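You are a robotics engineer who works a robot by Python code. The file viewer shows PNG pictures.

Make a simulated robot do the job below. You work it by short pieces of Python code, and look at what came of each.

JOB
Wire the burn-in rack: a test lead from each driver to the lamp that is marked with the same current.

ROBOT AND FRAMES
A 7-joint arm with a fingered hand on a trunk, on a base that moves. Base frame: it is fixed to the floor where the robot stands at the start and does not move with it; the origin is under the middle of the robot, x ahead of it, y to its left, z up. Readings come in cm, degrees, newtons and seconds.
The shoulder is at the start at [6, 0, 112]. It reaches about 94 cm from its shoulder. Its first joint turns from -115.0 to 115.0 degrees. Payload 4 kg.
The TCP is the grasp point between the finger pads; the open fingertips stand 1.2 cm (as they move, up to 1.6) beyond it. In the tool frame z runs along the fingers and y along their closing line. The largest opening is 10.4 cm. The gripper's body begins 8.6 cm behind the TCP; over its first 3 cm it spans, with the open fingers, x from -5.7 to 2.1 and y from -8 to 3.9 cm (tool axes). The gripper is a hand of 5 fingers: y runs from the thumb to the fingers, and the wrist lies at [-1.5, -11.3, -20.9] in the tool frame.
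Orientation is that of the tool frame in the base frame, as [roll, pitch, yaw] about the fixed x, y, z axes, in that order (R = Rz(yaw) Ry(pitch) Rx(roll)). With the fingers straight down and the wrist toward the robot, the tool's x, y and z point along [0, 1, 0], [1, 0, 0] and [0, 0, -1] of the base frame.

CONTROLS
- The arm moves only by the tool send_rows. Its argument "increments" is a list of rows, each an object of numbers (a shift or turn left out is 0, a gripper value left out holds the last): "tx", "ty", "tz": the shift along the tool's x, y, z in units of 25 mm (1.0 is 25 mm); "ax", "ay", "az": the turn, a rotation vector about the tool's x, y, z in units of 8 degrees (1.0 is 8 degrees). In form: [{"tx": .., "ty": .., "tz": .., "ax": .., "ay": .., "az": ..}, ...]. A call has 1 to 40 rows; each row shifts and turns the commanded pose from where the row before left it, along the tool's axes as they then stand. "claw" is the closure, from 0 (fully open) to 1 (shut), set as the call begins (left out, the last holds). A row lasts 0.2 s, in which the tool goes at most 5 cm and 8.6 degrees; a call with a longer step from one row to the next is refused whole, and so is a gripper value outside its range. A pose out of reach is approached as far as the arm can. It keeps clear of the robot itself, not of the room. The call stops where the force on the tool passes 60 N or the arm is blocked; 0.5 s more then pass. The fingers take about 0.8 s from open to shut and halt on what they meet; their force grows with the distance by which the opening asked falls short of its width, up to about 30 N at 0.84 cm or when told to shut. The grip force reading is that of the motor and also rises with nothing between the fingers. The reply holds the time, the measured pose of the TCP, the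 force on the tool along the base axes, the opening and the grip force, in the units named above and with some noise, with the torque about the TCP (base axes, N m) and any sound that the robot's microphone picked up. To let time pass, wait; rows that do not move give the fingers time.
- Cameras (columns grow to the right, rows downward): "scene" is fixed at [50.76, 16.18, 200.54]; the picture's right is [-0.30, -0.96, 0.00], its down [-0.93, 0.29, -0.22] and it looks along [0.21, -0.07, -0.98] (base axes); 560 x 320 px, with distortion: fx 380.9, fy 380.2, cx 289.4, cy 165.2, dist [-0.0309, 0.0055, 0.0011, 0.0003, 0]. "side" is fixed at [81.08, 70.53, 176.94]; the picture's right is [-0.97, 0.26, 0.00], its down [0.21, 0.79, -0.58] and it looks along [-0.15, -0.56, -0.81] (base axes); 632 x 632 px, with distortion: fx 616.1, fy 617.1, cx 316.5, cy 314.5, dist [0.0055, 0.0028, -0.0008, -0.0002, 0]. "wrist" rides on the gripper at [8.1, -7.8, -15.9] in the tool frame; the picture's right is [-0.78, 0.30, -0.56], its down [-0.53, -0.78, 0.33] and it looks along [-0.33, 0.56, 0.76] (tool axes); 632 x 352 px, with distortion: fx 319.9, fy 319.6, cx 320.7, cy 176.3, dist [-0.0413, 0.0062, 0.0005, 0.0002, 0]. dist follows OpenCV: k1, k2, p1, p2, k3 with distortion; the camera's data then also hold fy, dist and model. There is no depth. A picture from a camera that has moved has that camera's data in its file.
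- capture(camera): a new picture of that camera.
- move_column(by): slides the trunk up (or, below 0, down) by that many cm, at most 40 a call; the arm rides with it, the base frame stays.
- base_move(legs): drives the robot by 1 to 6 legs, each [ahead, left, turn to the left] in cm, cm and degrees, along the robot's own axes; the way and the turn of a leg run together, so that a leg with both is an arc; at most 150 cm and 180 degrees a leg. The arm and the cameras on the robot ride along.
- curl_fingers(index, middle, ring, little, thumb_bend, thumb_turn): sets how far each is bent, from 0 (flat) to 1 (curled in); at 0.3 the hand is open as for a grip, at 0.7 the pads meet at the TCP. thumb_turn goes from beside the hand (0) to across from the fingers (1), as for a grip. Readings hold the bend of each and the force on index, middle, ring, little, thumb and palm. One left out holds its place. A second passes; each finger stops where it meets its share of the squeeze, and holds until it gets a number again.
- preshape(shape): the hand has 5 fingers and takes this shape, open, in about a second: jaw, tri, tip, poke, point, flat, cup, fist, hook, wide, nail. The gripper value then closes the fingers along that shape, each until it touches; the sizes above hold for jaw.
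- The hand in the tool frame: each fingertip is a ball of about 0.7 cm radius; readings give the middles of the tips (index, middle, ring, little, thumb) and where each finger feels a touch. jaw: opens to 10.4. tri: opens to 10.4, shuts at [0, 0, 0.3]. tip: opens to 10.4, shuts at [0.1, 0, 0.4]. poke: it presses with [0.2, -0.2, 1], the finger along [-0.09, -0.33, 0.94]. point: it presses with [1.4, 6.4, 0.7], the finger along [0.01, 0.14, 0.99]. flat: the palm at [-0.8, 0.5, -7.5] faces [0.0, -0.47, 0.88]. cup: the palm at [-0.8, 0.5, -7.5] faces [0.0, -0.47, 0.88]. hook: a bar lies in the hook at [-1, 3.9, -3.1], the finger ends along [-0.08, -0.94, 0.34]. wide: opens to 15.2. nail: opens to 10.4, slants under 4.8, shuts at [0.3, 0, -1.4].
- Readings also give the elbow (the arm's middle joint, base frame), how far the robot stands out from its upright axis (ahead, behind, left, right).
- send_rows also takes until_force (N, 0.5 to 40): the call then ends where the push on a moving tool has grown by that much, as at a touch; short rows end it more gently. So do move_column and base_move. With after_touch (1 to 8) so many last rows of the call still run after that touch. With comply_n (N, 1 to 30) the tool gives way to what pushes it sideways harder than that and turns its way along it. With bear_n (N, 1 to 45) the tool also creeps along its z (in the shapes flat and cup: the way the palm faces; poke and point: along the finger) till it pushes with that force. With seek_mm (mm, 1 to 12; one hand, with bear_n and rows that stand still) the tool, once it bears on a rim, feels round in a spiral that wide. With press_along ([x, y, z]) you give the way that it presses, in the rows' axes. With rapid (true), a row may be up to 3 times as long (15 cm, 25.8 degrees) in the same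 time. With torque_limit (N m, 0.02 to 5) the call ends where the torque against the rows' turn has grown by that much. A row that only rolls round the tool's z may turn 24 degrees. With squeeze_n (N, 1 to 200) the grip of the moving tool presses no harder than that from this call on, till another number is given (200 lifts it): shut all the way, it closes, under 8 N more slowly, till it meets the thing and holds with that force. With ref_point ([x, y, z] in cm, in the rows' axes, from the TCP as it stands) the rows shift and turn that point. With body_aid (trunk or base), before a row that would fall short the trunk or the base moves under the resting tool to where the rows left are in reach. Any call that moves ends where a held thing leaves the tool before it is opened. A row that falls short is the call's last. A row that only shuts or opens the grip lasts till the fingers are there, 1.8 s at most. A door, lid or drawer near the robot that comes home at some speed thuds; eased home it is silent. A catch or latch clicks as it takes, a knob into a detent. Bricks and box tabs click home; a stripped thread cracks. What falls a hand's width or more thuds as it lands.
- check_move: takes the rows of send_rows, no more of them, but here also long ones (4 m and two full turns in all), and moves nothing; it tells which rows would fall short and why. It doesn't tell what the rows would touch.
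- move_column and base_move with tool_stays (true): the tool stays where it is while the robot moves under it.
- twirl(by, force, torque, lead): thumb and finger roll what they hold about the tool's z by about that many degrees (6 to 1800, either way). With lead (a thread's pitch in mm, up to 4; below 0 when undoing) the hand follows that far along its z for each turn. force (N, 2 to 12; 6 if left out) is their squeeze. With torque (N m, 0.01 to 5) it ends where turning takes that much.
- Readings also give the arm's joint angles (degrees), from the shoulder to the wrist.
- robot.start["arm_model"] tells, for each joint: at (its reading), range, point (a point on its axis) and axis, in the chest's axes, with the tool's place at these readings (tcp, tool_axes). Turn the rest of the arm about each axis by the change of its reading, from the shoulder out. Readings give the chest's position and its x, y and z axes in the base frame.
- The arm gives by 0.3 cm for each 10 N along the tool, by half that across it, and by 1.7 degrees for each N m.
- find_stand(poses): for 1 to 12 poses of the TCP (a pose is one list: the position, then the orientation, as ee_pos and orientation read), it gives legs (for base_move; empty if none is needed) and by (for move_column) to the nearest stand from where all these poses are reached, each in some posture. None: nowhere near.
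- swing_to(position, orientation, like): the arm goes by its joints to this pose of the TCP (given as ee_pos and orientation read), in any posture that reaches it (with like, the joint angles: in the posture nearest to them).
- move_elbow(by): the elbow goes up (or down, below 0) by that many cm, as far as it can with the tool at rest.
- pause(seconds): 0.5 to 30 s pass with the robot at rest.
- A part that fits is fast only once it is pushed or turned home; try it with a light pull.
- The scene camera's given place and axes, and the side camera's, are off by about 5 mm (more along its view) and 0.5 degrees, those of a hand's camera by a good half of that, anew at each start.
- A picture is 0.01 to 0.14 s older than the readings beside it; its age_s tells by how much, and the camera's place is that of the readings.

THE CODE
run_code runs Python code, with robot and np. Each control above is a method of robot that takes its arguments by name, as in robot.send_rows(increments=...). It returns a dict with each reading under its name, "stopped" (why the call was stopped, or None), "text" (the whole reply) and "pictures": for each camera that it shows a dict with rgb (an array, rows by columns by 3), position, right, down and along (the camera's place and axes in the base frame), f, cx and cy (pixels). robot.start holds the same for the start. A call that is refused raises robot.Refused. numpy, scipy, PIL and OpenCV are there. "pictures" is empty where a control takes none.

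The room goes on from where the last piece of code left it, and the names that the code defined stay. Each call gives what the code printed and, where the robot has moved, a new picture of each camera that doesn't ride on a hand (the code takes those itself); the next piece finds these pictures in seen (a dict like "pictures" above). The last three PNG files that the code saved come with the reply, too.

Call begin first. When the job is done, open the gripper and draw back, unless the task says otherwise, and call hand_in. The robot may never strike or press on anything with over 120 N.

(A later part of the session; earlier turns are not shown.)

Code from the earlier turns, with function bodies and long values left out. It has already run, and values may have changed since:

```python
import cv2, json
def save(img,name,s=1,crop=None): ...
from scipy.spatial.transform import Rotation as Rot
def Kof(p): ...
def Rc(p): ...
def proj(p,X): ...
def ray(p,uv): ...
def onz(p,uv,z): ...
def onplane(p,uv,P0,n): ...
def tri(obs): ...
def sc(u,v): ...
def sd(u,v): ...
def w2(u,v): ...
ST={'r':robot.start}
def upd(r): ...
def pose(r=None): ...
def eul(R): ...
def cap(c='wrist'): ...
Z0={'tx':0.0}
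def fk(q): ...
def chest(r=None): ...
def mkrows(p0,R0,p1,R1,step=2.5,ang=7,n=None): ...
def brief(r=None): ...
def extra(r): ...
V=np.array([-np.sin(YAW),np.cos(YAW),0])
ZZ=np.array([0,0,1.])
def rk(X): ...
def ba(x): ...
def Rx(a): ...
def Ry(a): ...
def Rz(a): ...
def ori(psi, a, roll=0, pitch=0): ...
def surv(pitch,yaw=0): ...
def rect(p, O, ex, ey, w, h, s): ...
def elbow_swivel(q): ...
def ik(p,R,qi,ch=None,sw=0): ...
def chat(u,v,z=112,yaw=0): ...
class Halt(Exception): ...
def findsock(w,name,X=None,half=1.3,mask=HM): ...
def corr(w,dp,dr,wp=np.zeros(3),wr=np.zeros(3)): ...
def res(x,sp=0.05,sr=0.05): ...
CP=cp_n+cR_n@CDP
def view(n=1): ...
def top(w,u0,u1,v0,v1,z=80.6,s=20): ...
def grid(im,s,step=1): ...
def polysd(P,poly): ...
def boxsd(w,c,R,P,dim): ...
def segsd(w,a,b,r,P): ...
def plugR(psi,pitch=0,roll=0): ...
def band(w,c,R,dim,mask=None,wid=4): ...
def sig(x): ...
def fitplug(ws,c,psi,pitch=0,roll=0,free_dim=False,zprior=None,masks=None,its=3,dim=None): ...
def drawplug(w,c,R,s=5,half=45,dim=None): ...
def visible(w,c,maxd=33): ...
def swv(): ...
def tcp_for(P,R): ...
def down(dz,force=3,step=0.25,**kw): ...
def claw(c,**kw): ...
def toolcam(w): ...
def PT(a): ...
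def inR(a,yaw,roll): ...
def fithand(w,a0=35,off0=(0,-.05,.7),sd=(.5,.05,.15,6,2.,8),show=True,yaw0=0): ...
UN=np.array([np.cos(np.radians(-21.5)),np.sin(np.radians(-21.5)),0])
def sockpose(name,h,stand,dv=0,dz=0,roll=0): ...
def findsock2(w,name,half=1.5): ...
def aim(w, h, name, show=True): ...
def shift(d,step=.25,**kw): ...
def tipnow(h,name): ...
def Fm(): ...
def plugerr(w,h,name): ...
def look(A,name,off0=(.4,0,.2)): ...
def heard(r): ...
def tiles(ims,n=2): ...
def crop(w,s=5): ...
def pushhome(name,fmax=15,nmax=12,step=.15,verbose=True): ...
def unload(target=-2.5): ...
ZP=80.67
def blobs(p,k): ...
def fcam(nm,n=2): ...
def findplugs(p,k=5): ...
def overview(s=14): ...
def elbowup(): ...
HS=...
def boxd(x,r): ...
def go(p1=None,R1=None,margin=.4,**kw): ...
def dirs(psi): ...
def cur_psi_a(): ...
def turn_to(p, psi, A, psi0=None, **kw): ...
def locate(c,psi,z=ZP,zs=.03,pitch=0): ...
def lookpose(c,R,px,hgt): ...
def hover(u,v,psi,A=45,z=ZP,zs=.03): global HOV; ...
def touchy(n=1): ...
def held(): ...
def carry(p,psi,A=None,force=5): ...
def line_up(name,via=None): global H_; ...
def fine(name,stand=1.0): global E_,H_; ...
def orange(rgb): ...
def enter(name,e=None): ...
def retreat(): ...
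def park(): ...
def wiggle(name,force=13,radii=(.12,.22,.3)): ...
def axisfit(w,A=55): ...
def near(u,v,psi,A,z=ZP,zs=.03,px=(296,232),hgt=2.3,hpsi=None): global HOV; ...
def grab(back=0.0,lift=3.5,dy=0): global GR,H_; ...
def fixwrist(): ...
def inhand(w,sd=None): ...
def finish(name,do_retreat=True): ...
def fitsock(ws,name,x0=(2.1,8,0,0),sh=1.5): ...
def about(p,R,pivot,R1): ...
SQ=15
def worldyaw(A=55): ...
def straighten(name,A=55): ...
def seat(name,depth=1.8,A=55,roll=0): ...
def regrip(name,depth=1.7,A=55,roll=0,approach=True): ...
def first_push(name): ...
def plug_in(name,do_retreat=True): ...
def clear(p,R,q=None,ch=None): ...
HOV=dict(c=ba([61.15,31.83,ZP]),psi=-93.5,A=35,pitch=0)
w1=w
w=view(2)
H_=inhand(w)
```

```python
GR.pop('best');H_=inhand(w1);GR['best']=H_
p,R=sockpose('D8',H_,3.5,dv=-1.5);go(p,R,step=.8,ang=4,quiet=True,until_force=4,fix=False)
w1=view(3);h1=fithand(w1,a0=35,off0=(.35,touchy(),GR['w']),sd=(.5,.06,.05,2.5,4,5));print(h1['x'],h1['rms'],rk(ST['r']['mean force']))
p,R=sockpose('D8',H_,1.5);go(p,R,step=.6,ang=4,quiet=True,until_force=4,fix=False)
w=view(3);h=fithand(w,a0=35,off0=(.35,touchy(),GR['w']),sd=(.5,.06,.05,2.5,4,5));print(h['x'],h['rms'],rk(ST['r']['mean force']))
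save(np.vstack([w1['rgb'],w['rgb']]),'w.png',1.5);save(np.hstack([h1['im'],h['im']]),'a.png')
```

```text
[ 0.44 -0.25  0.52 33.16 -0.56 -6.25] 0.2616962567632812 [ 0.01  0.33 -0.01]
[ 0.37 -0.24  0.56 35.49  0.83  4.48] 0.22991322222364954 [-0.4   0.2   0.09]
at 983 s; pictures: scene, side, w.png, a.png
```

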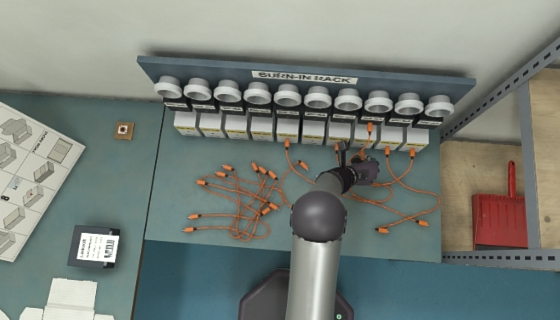

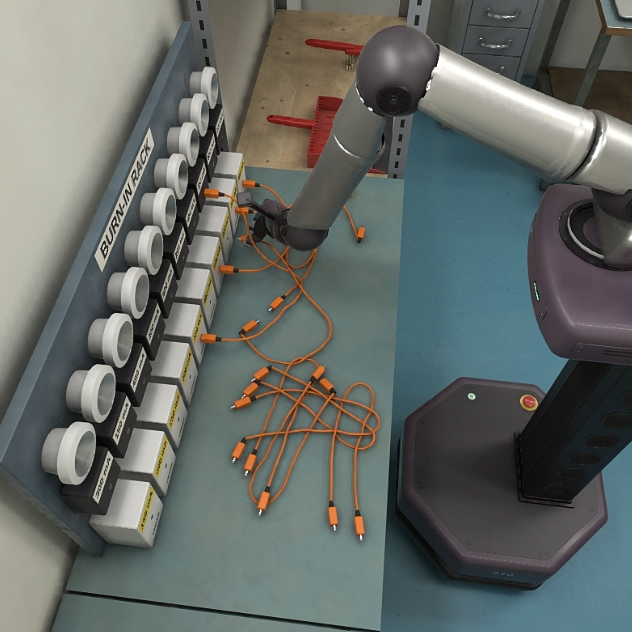

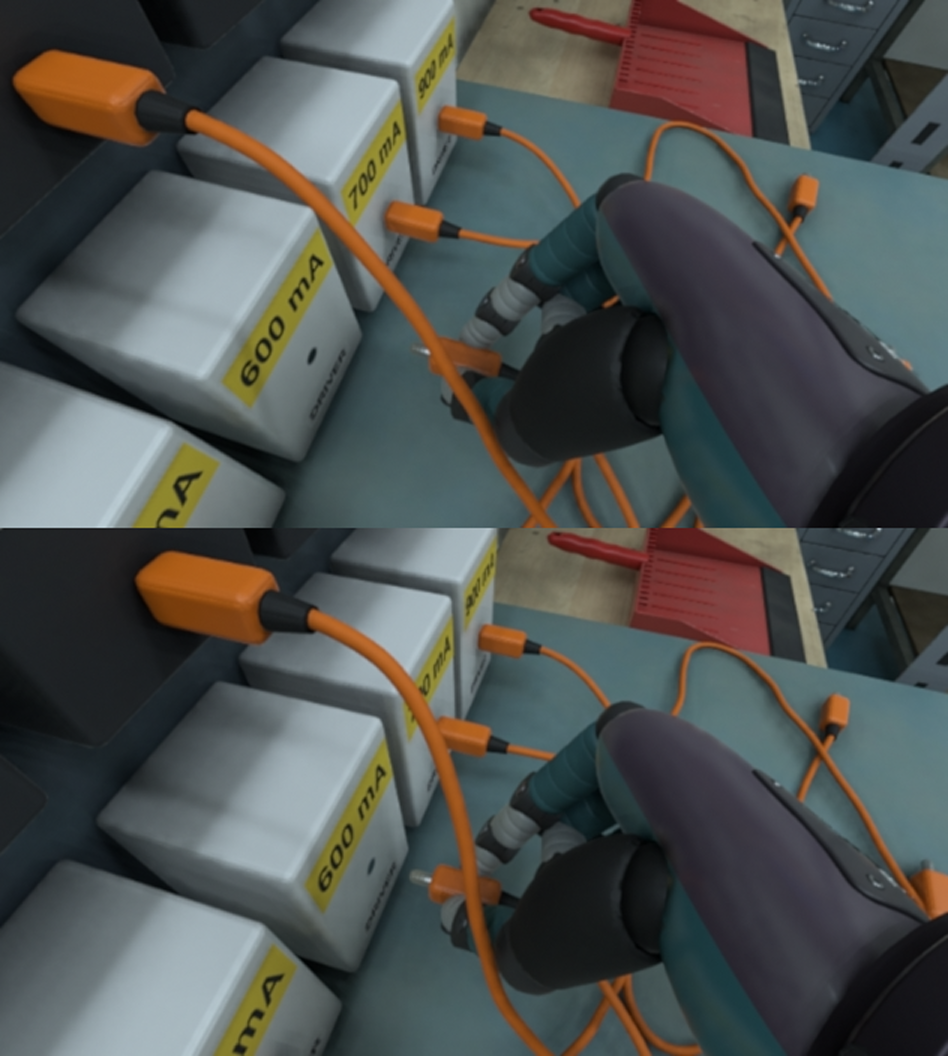

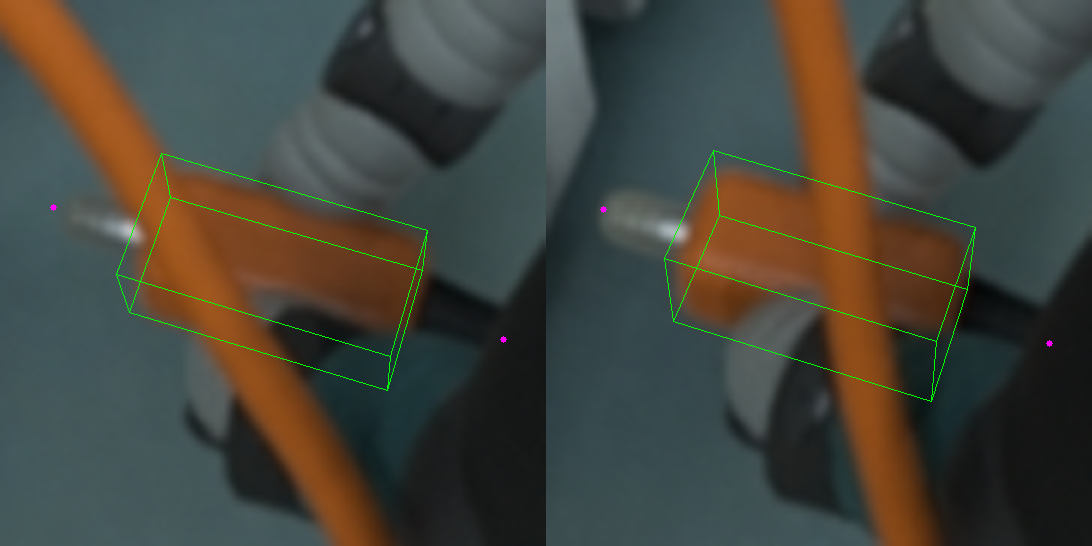

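```python
def mkh(x,a0):
    x=np.array(x,float);c=PT(a0)@x[:3];R=inR(*x[3:]);return dict(x=x,c=c,R=R,tip=c+R[:,0]*2.4,rms=.1,im=None)
H_=GR['best']=mkh([.36,-.25,.55,34.8,0,0],35)
fine('D8')
first_push('D8')
```

```text
(poor fit 0.23, keep last) [ 0.37 -0.24  0.56 35.29  0.79  4.5 ]
 b [ 0.36 -0.25  0.55 34.8   0.    0.  ] 0.1
  (poor fit 0.24, keep last) [ 0.38 -0.23  0.56 35.71 -0.28  3.04]
 c [ 0.36 -0.25  0.55 34.8   0.    0.  ] 0.1 aim [ 1.16  0.12 -0.04] 0.91 [-5.03  0.58] F [-0.38  0.59 -0.12] t985 p[73.21, -13.96, 85.3] o[-179.5, -34.5, -22.1] F[-0.14, 0.69, -0.12] gap0.54 gf14.9 q[0, 69, -7, 90, 69, -32, 26] stop:None -7
 enter depth 0.20 [ 0.35  0.34 -0.15] F [-2.11 -0.46 -0.18] [] stopped
 wiggle 0.08 [-4.87 -0.74  0.  ] [-2.34  0.06  0.41] [] None
 in [  0.19  -0.16  -0.06  59.76 -19.01  16.35] depth 0.09
Traceback (most recent call last):
  File "code74", line 6, in <module>
    first_push('D8')
    ~~~~~~~~~~^^^^^^
  File "code70", line 9, in first_push
    if depth<.2 or (h['rms']<.2 and (abs(h['x'][3]-H_['x'][3])>8 or abs(h['x'][4]-H_['x'][4])>8)): raise Halt('pin may be off the hole')
                                                                                                   ^^^^^^^^^^^^^^^^^^^^^^^^^^^^^^^^^^^^^
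Halt: pin may be off the hole
at 995 s; pictures: scene, side, w.png, a.png
```

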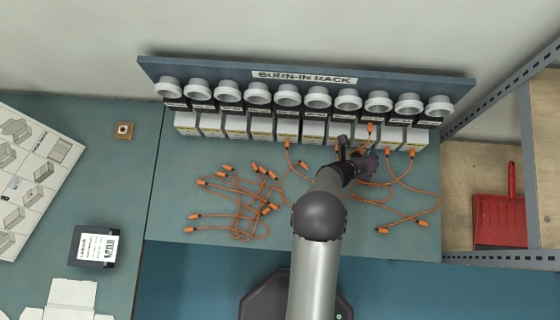

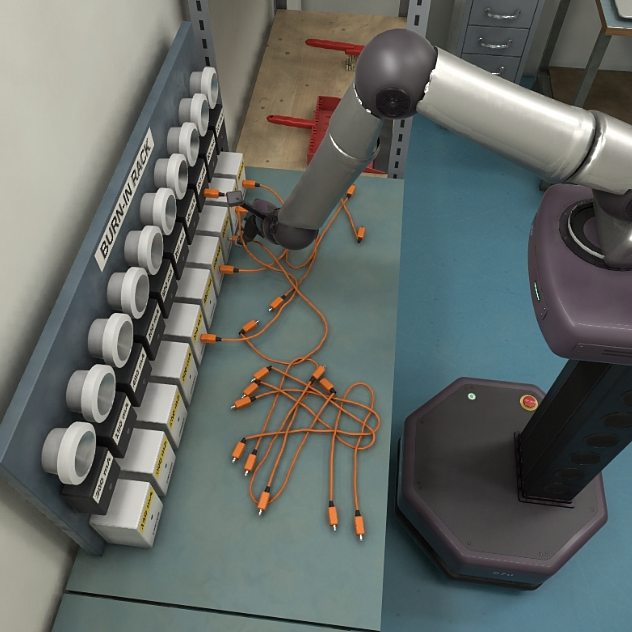

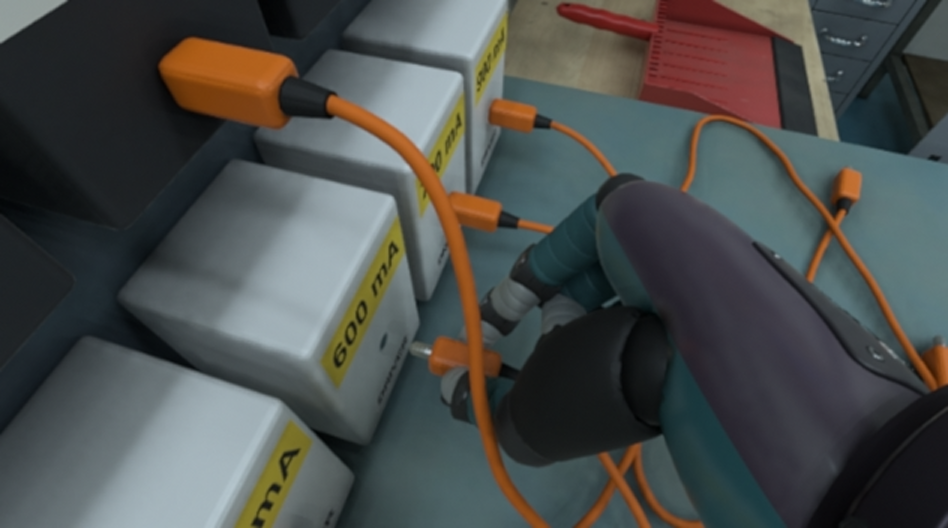

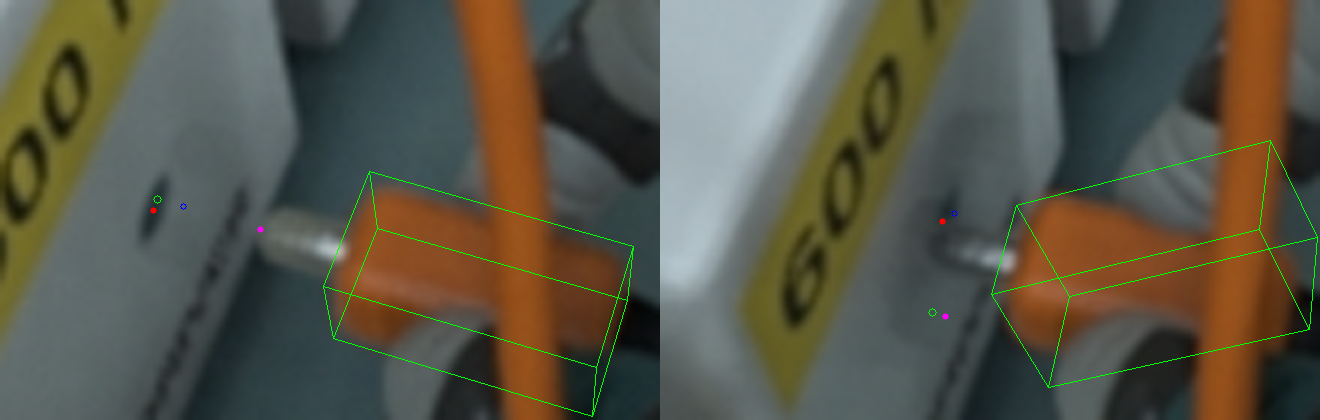

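```python
def reaim(name,stand=.55,n=3):
    global E_,H_
    for k in range(n):
        e=E_
        d=UN*(e[0]-stand)*(abs(e[0]-stand)>.15)+(V*e[1]+ZZ*e[2])*.85
        if np.linalg.norm(d)>.04: shift(d,step=.2)
        w=view(2);H_=inhand(w);E_,mx,duv,im=aim(w,H_,name)
        # error as seen in the picture, across the line of sight
        sight=rk(w['tR']@(H_['tip']-CP));sight/=np.linalg.norm(sight)
        side=np.cross(sight,[1,0,0]);side/=np.linalg.norm(side);es=E_@side
        print('  reaim',E_,'side %.2f'%es,round(mx,2))
        if abs(es)<.06 and np.hypot(E_[1],E_[2])<.16: break
    return im
def enter(name,e=None):
    e=E_ if e is None else e
    t0=tipnow(H_,name)
    lat=(V*e[1]+ZZ*e[2])*(np.hypot(e[1],e[2])>.16)*.7
    if np.linalg.norm(lat)>0: shift(lat)
    r=shift(UN*(e[0]+.55),step=.15,until_force=4);hs=heard(r)
    F=Fm();t=tipnow(H_,name);depth=t[0]-t0[0]-e[0]
    print(' enter depth %.2f'%depth,t,'F',F,hs,'stopped' if r['stopped'] else '')
    return depth,F
def first_push(name):
    im0=reaim(name);u0=tipnow(H_,name)[0]+E_[0]
    depth,F=enter(name)
    if depth<.3: wiggle(name,force=4.5,radii=(.1,))
    def meas():
        w=view(2);h=inhand(w,sd=(.5,.1,.1,5,5,5))
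        if h['rms']>.19: h=H_
        depth=tipnow(H_,name)[0]-u0-(H_['x'][0]-h['x'][0]);print(' in',h['x'],'depth %.2f'%depth,*plugerr(w,h,name))
        return h,depth,aim(w,h,name)[3]
    h,depth,im1=meas();save(np.hstack([im0,im1]),'a.png')
    if depth<.24 or abs(h['x'][3]-H_['x'][3])>8 or abs(h['x'][4]-H_['x'][4])>8: raise Halt('pin may be off the hole')
    snap,F=pushhome(name,fmax=8,nmax=7)
    h,depth,im2=meas();save(np.hstack([im0,im1,im2]),'a.png');return depth
shift(-UN*.8,step=.2)
w=view(2);H_=inhand(w);E_,mx,duv,im=aim(w,H_,'D8');print(E_,mx)
first_push('D8')
```

```text
(poor fit 0.26, keep last) [ 0.36 -0.22  0.57 35.74 -2.25  1.79]
[ 0.49 -0.09 -0.07] 0.8593169450759888
  (poor fit 0.25, keep last) [ 0.36 -0.22  0.57 35.96 -1.87  2.68]
  reaim [ 0.42 -0.06  0.21] side 0.14 0.86
  (poor fit 0.26, keep last) [ 0.36 -0.22  0.56 35.65 -2.26  1.67]
  reaim [0.44 0.09 0.03] side -0.07 0.87
  (poor fit 0.26, keep last) [ 0.36 -0.22  0.57 35.61 -2.33  1.24]
  reaim [ 0.45 -0.   -0.05] side -0.02 0.87
 enter depth 0.17 [0.31 0.   0.07] F [-2.34  0.14 -0.29] [] stopped
 wiggle 0.1 [-4.24 -0.71  0.4 ] [-2.02 -0.29  0.58] [] None
 in [ 0.36 -0.25  0.55 34.8   0.    0.  ] depth 0.59 centre [-1.67 -0.04  0.03] yaw -0.3 pitch -0.4
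 push [(-5.5, -0.9, -0.1, -1.94), (-6.3, -1.2, 0.1, -1.9), (-7.9, -1.4, -0.4, -1.86), (-8.7, -1.2, 0.2, -1.83)]
 in [ 0.36 -0.25  0.55 34.8   0.    0.  ] depth 0.79 centre [-1.47  0.04  0.11] yaw -0.4 pitch -0.7
at 1014 s; pictures: scene, side, a.png
```

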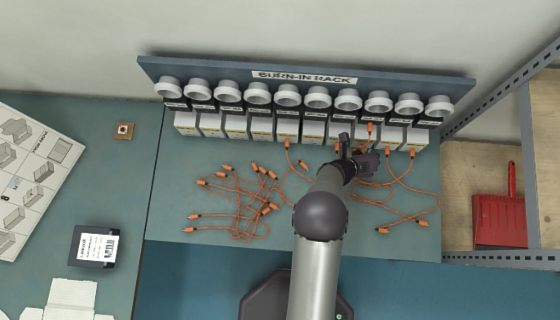

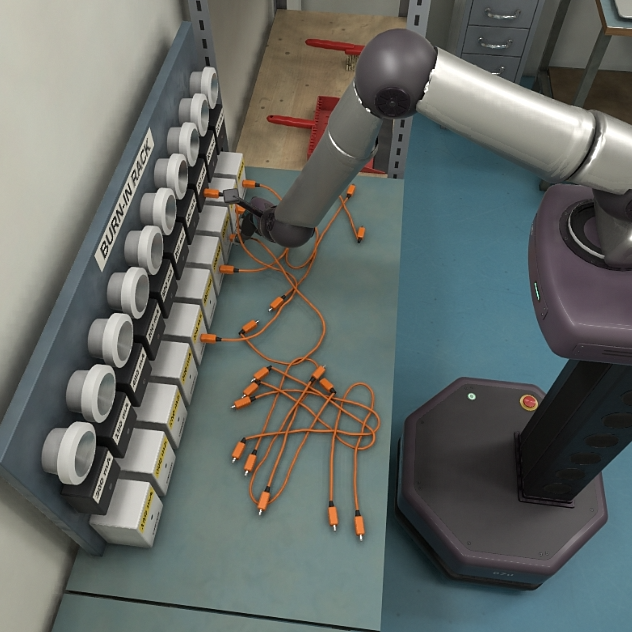

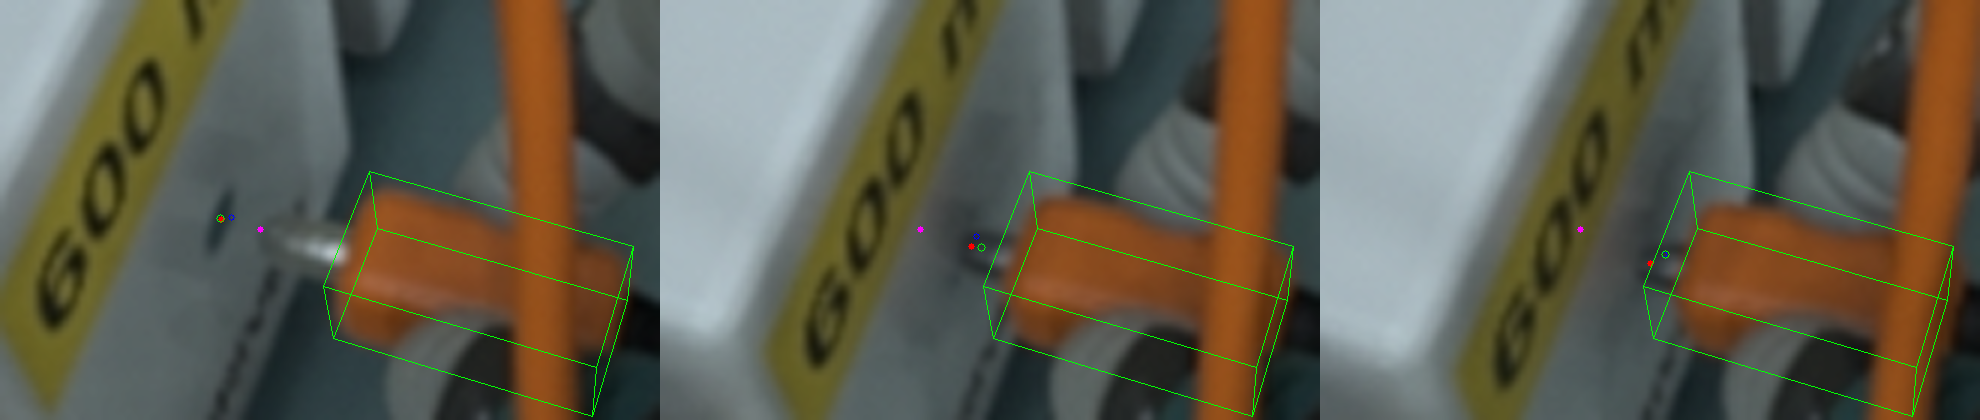

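```python
if finish('D8'):
    go(pose()[0]-UN*6-V*4+ZZ*2,step=1.2,fix=False,quiet=True,until_force=4)
    park();PLS=overview()
```

```text
regrip gap 0.51 gf 23.9 [-0.51 -0.6  -0.17] [[0.09, 0.44, 0.39], None, None, None, [-0.05, -0.78, 0.29]]
  yaw -0.5 rms 0.28 [ 0.64 -0.19  0.29 48.15  0.59 -6.35] [ 0.09 -0.69  0.32] [[0.04, 0.47, 0.36], None, None, None, [0.02, -0.79, 0.3]]
 push [(-3.0, -0.1, 0.4, -2.24), (-5.4, -0.5, 0.7, -2.19), (-7.2, -1.9, 1.1, -2.17), (-8.7, -1.6, 1.3, -2.13), (-11.0, -2.1, 1.8, -2.08), (-12.6, -1.9, 2.2, -2.03)]
 wiggle 0.1 [-9.69 -2.97  1.7 ] [-1.68 -0.29  0.06] ['heard: snap'] None
D8 SNAP
0:(46.3,66.7,102) 1:(50.4,65.8,102) 2:(61.5,64.7,80) 3:(64.7,58.7,80) 4:(67.0,56.9,76) 5:(68.0,48.2,33) 6:(67.0,45.4,53) 7:(54.0,43.0,-42) 8:(65.7,42.2,48) 9:(55.6,40.7,-116) 10:(76.8,35.9,-7) 11:(69.6,32.4,-128) 12:(65.3,26.4,61) 13:(76.7,19.2,-6) 14:(76.7,10.9,-9) 15:(76.8,-5.6,-11) 16:(53.9,-6.3,-99)
at 1058 s; pictures: scene, side, ov.png
```

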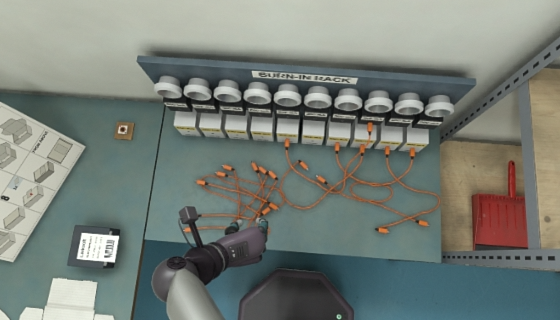

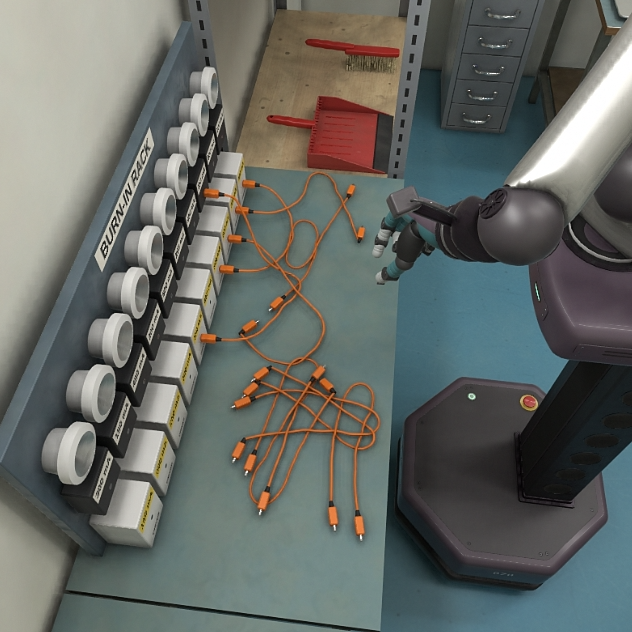

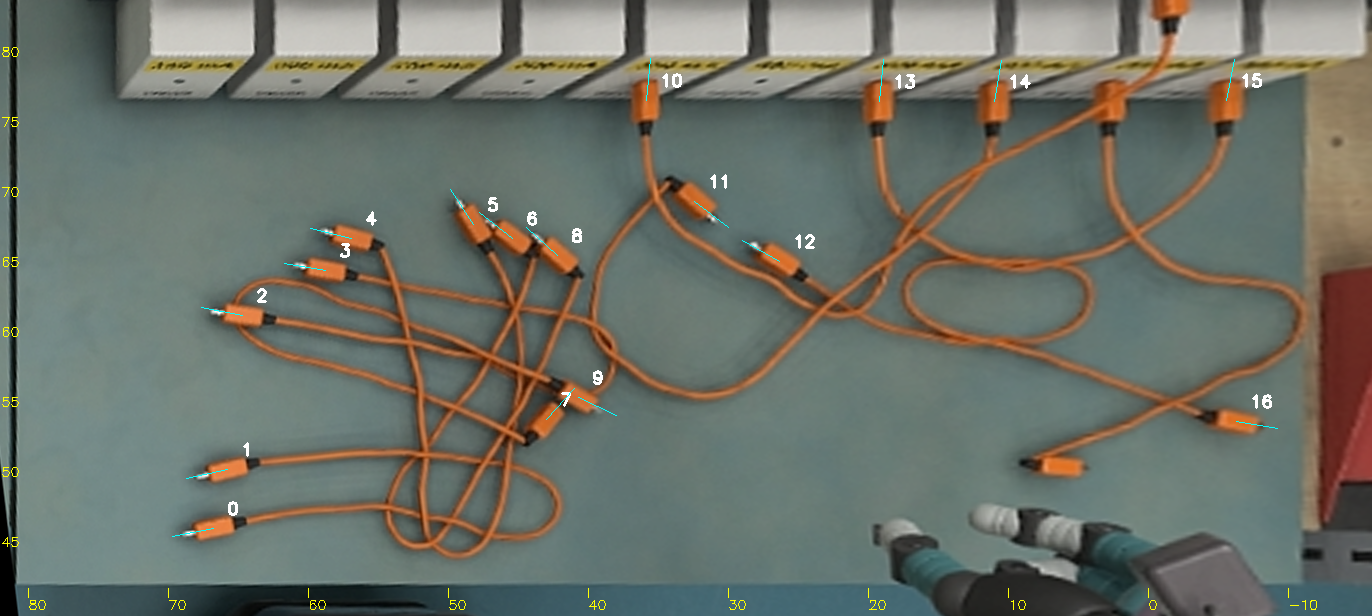

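```python
claw(.78)
turn_to(ba([50,8,97]),-92,35);elbowup();print(brief())
c=ba([50.5,6.2,ZP]);R=ori(-92,35)
go(lookpose(c,R,(265,222),4),R,fix=False,quiet=True,step=1.5,until_force=5)
w,x,e,n=locate(c,-92);print(x[:6],e,n)
save(drawplug(w,ba(x[:3]),plugR(*x[3:6]),s=5,half=70),'a.png');save(top(w,44,60,-10,12,80.4,40),'b.png')
```

```text
t1064 p[49.32, -10.95, 96.88] o[179.6, -35.1, -113.8] F[-0.7, -0.3, -0.1] gap2.54 gf0.0 q[7, 54, -5, 93, 149, -74, 22] stop:None
[ 50.9    6.29  80.67 -98.23  -2.45   4.24] 0.24746915969059732 [513]
at 1070 s; pictures: scene, side, a.png, b.png
```

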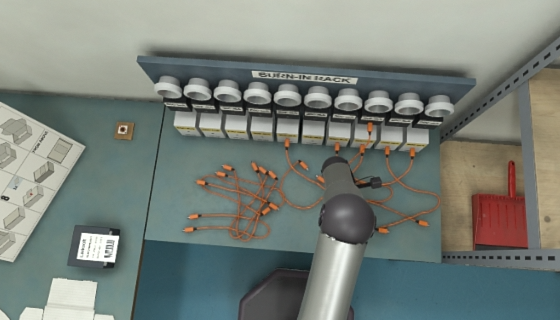

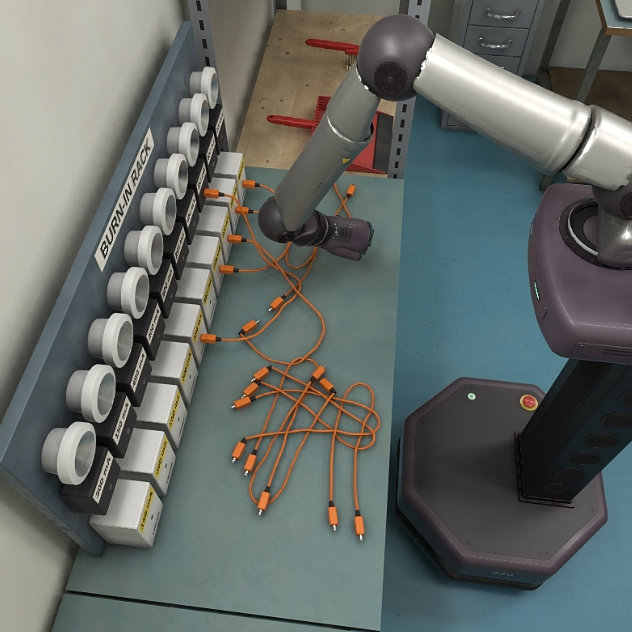

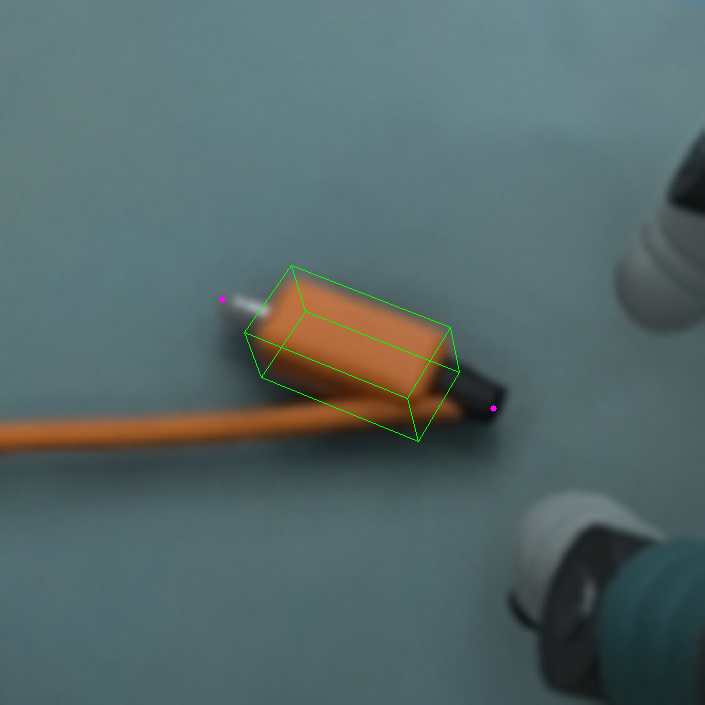

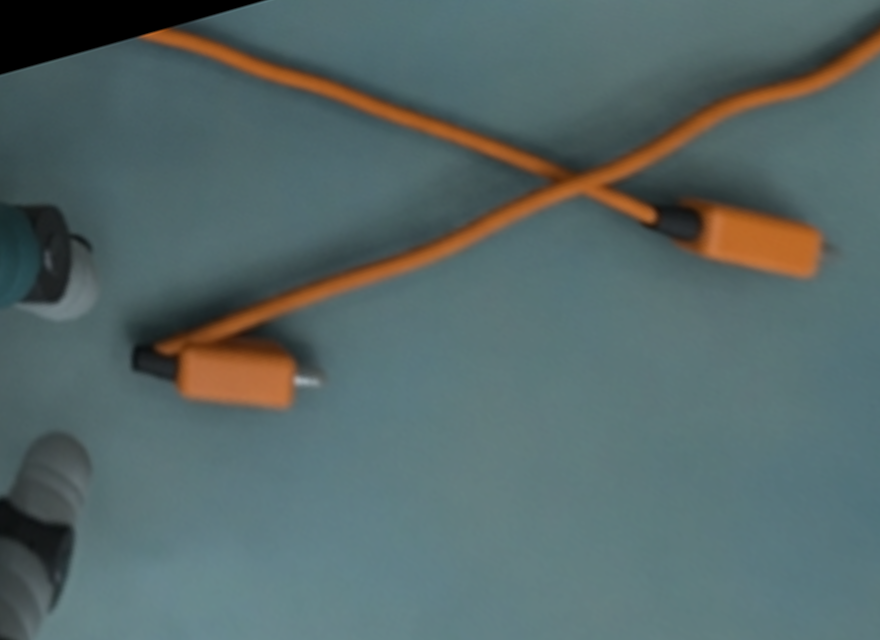

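```python
def sweep(path,psi,A=35,roll=0,lift=3):
    r=claw(.97);R=ori(psi,A,roll)
    p=tcp_for(ba([path[0][0],path[0][1],81.05]),R)
    if np.linalg.norm(pose()[0]-p)>6 or Rot.from_matrix(pose()[1].T@R).magnitude()>.3: turn_to(p+ZZ*7,psi,A);elbowup()
    go(p+ZZ*2,R,quiet=True,step=1,until_force=5)
    w=view(1)
    r=down(2.5,force=2.5,step=.15);print(' sweep z',r['ee_pos'][2],r.get('touch'));shift(ZZ*.04)
    z=pose()[0][2]
    for q in path[1:]:
        p=tcp_for(ba([q[0],q[1],0]),R);p[2]=z
        r=go(p,R,step=.4,fix=False,quiet=True,until_force=4,soft=True);print('  ',rk(r['ft_force']),r.get('touch'),r['stopped'])
        if r['stopped']: break
    w2=view(1)
    shift(ZZ*lift,step=.6);return w,w2
go(pose()[0]+ZZ*4,fix=False,quiet=True)
w1,w2=sweep([(51.2,1.4),(53.3,2.6),(55,5),(55.5,7)],0)
claw(.78);go(ba([50,1,87]),ori(0,35),fix=False,quiet=True)
w=view(2);save(np.hstack([w1['rgb'],w2['rgb']]),'a.png',1.2);save(top(w,44,62,-6,14,80.5,40),'b.png')
print([tuple(float(k) for k in np.round(t,1)) for t in findplugs(fcam('side')) if t[1]<20])
```

```text
sweep z 81.22 None
   [-0.41  0.48  0.2 ] None None
   [-0.48 -0.41  0.4 ] None None
   [0.28 0.11 1.4 ] [None, None, None, None, [-0.42, -1.11, 1.08]] None
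[(76.8, 19.2, -8.0), (52.8, 11.1, -115.8), (76.7, 10.9, -9.3), (76.8, -5.6, -14.7), (53.9, -6.4, -100.9)]
at 1098 s; pictures: scene, side, a.png, b.png
```

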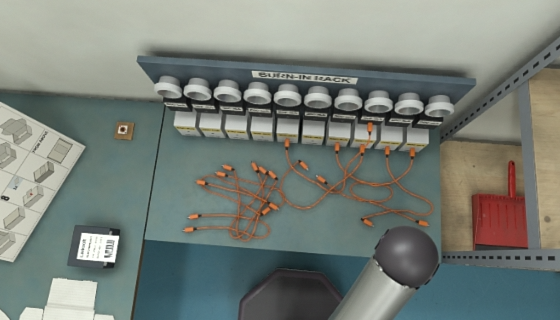

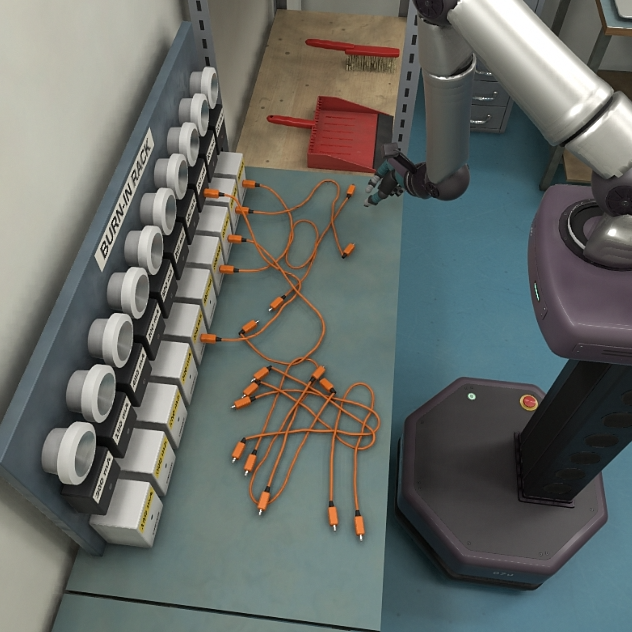

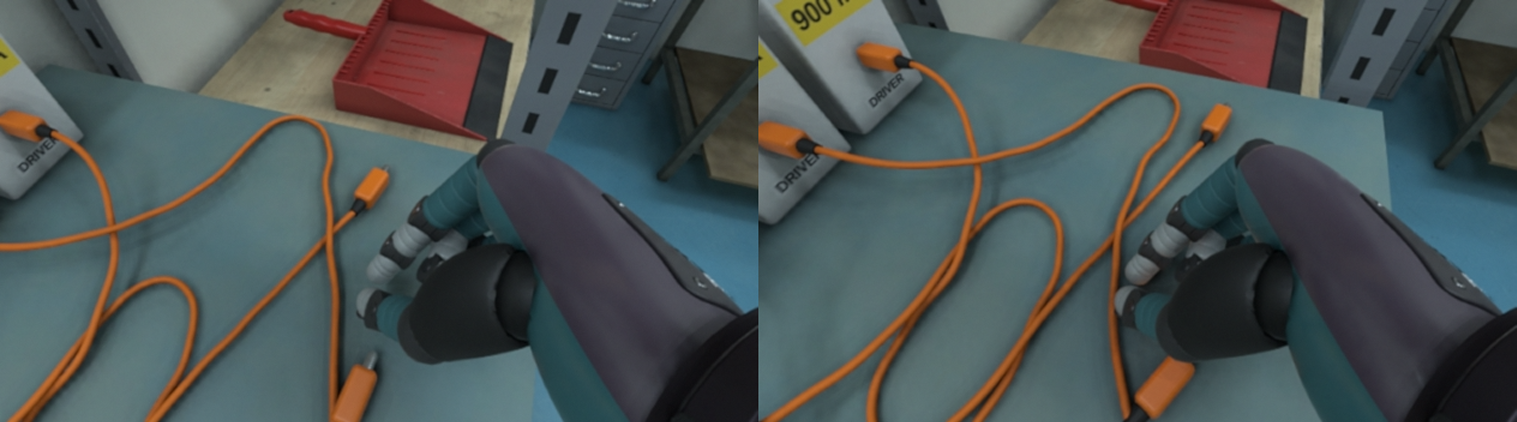

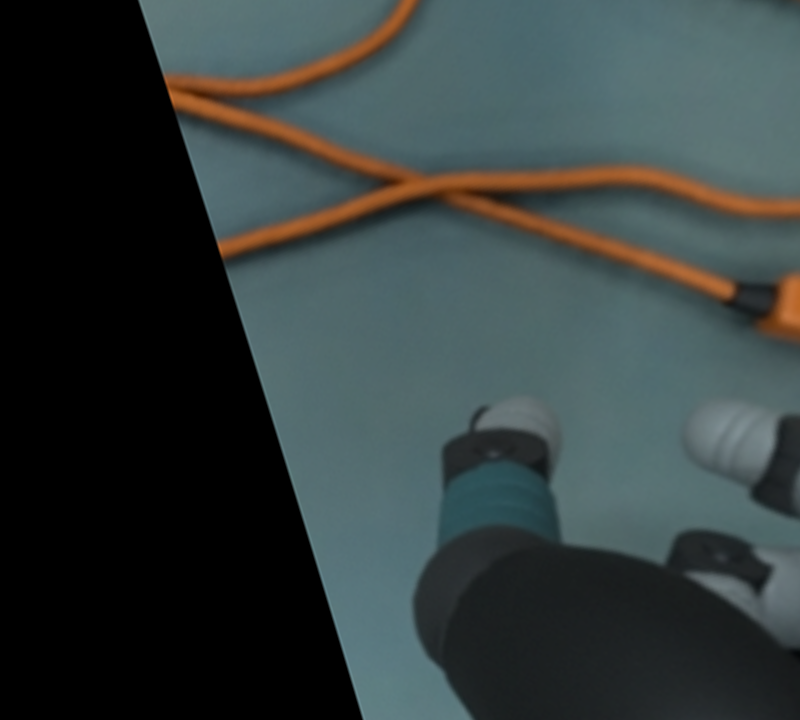

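```python
c=ba([52.8,11.1,ZP]);R=ori(-116,30)
turn_to(ba([52,11,93]),-116,30);elbowup();print(brief())
go(lookpose(c,R,(285,226),2.5),R,fix=False,quiet=True,step=1.2,until_force=5)
w,x,e,n=locate(c,-116);print(x[:6],e,n,clear(*pose()))
def local(w,c,psi,z=80.5,s=60):
    d,y=dirs(psi);O=np.array([c[0],c[1],z])+d*5-y*5
    im=rect(w,O,y,-d,10,10,s).copy()
    for k in(-1,1): cv2.circle(im,(int((5+k*1.8)*s),5*s),int(.85*s),(0,255,255),1)
    cv2.circle(im,(5*s,5*s),2,(0,255,0),-1);return im
save(np.hstack([drawplug(w,ba(x[:3]),plugR(*x[3:6]),s=4,half=70)[:560],local(w,ba(x[:3]),x[3])[:560]]),'a.png')
```

```text
t1104 p[52.45, -8.78, 93.09] o[179.7, -30.0, -137.0] F[0.3, 0.7, 0.4] gap2.17 gf0.0 q[20, 64, 10, 76, 156, -87, 35] stop:None
[  53.05   11.01   80.68 -118.03   -3.78   -3.92] 0.22582021333303687 [575] (np.float64(5.155611383173698), 'lamps', 2)
at 1109 s; pictures: scene, side, a.png
```

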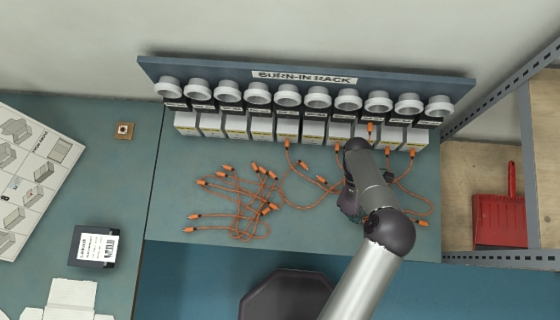

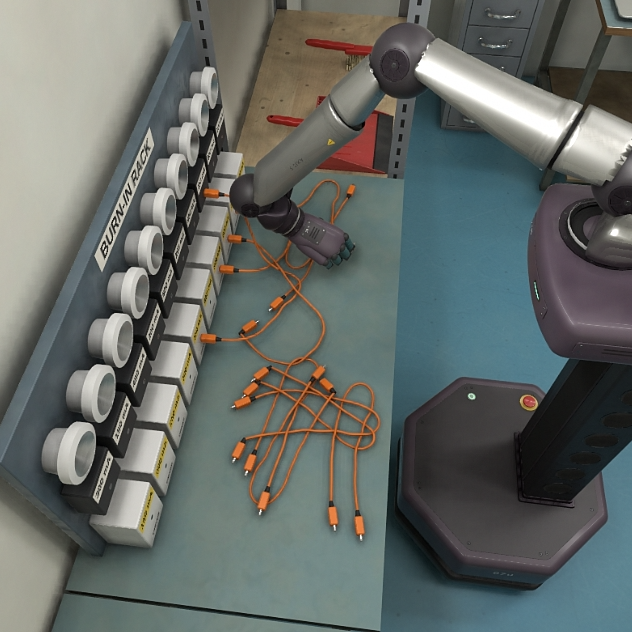

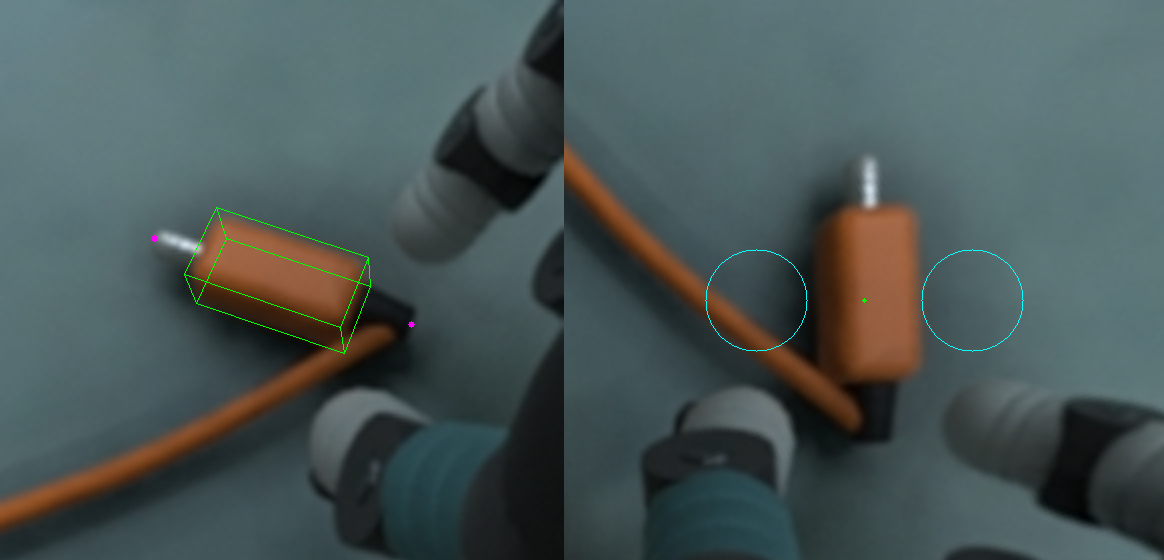

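```python
def grab(back=0.0,lift=3.5,dy=0,land=0):
    global H_,GR
    c,psi,A=HOV['c'],HOV['psi'],HOV['A'];R=ori(psi,A);d,y=dirs(psi)
    go(tcp_for(c+ZZ*1.5+d*(land-back)+y*dy,R),R,quiet=True,step=.8)
    r=down(pose()[0][2]-80.9,force=2.5,step=.15)
    print(' down z',r['ee_pos'][2],r['finger forces'],r.get('touch'))
    if r['ee_pos'][2]>HOV.get('zmax',81.52): 
        save(view(2),'w.png',2);raise Halt('fingers stand on something')
    if land: shift(-d*land,step=.2)
    r=upd(robot.pause(seconds=.5));zg=r['ee_pos'][2]
    w0=view(1)
    r=claw(1.0,squeeze_n=8);r=upd(robot.send_rows(increments=[Z0]*3,claw=1.0,squeeze_n=SQ))
    print(' shut',r['finger_gap'],r['grasp_force'],r['finger forces'],r.get('touch'))
    r=go(pose()[0]+ZZ*lift,step=.8,fix=False,quiet=True)
    GR=dict(A=A,w=zg-c[2]);w=view(3)
    H_=inhand(w);print(' held',H_['x'],round(H_['rms'],2),'w0',round(GR['w'],2),'gf',ST['r']['grasp_force'],'F',rk(ST['r']['mean force']),ST['r'].get('touch'))
    save(np.hstack([cv2.resize(w0['rgb'][187:278,260:351],(546,546),interpolation=cv2.INTER_CUBIC),H_['im']]),'b.png')
    if not held() or (H_['rms']<.2 and (abs(H_['x'][4])>12 or abs(H_['x'][3]-A)>9)): raise Halt('bad grip')
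    return H_
HOV=dict(c=ba([52.98,11.03,ZP]),psi=-117.5,A=32,pitch=0)
grab(back=-.15,land=1.5)
```

```text
down z 81.37 [0.0, 0.1, 0.0, 0.1, 0.0, 0.0] None
 shut 0.93 6.8 [6.1, 0.0, 0.0, 0.1, 7.1, 0.0] [[0.1, 0.6, 0.37], None, None, None, [-0.02, -0.84, 0.38]]
 held [-0.26 -0.08  0.6  32.63 -1.16  0.98] 0.08 w0 0.6 gf 7.1 F [0.3  0.02 0.05] [[0.15, 0.53, 0.51], None, None, None, [0.07, -0.74, 0.26]]
at 1120 s; pictures: scene, side, b.png
```

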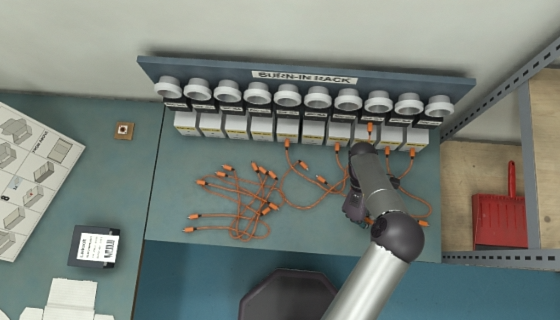

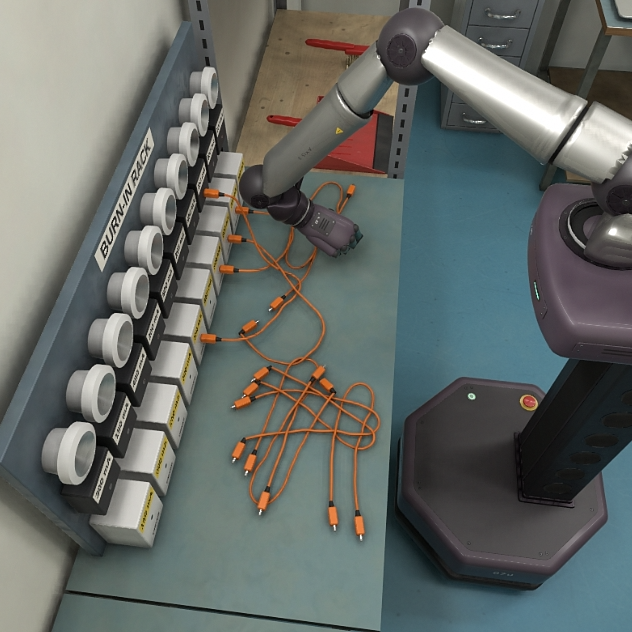

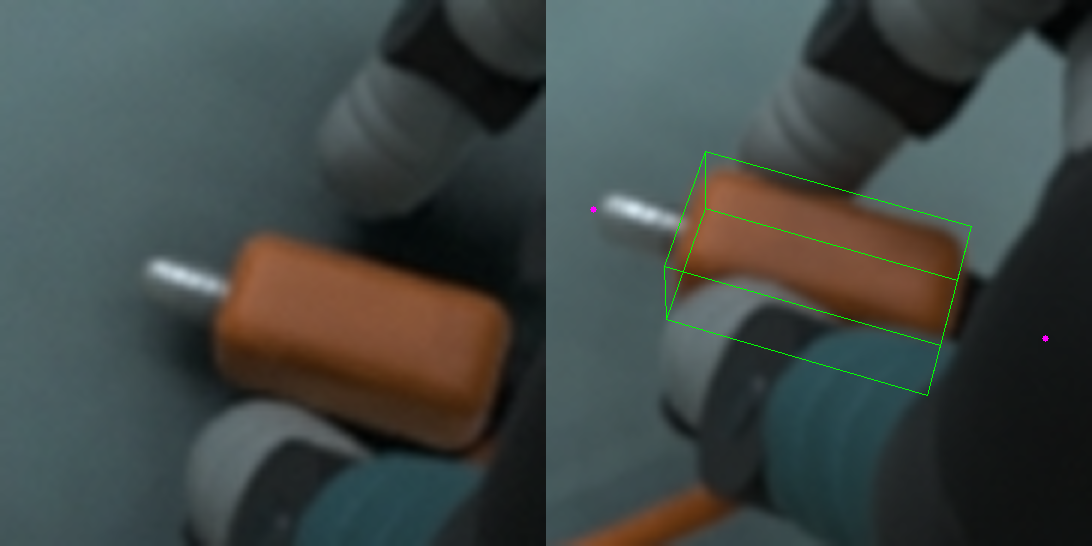

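```python
r=upd(robot.send_rows(increments=[Z0]*5,claw=1.0,squeeze_n=SQ));print(r['finger forces'])
line_up('L10',via=[[53,9,94,-112],[57,3,97,-45],[62,-1,98,0]])
```

```text
[5.9, 0.0, 0.1, 0.0, 5.9, 0.0]
 a [-0.2  -0.14  0.61 31.58  0.13 -0.95] 0.07 F [ 0.02 -0.13 -0.16]
 b [-0.2  -0.15  0.61 30.7   0.01  0.37] 0.08
 c [-0.21 -0.13  0.62 31.63  0.32 -2.44] 0.07 aim [ 1.02 -0.02  0.01] 0.28 [-4.04  1.45] F [-0.28  0.2  -0.19] t1143 p[70.65, -30.06, 97.35] o[-180.0, -30.6, -21.9] F[-0.19, 0.29, -0.19] gap0.79 gf6.5 q[31, 59, 15, 78, 85, -32, -26] stop:None 13
at 1143 s; pictures: scene, side, a.png, w.png
```

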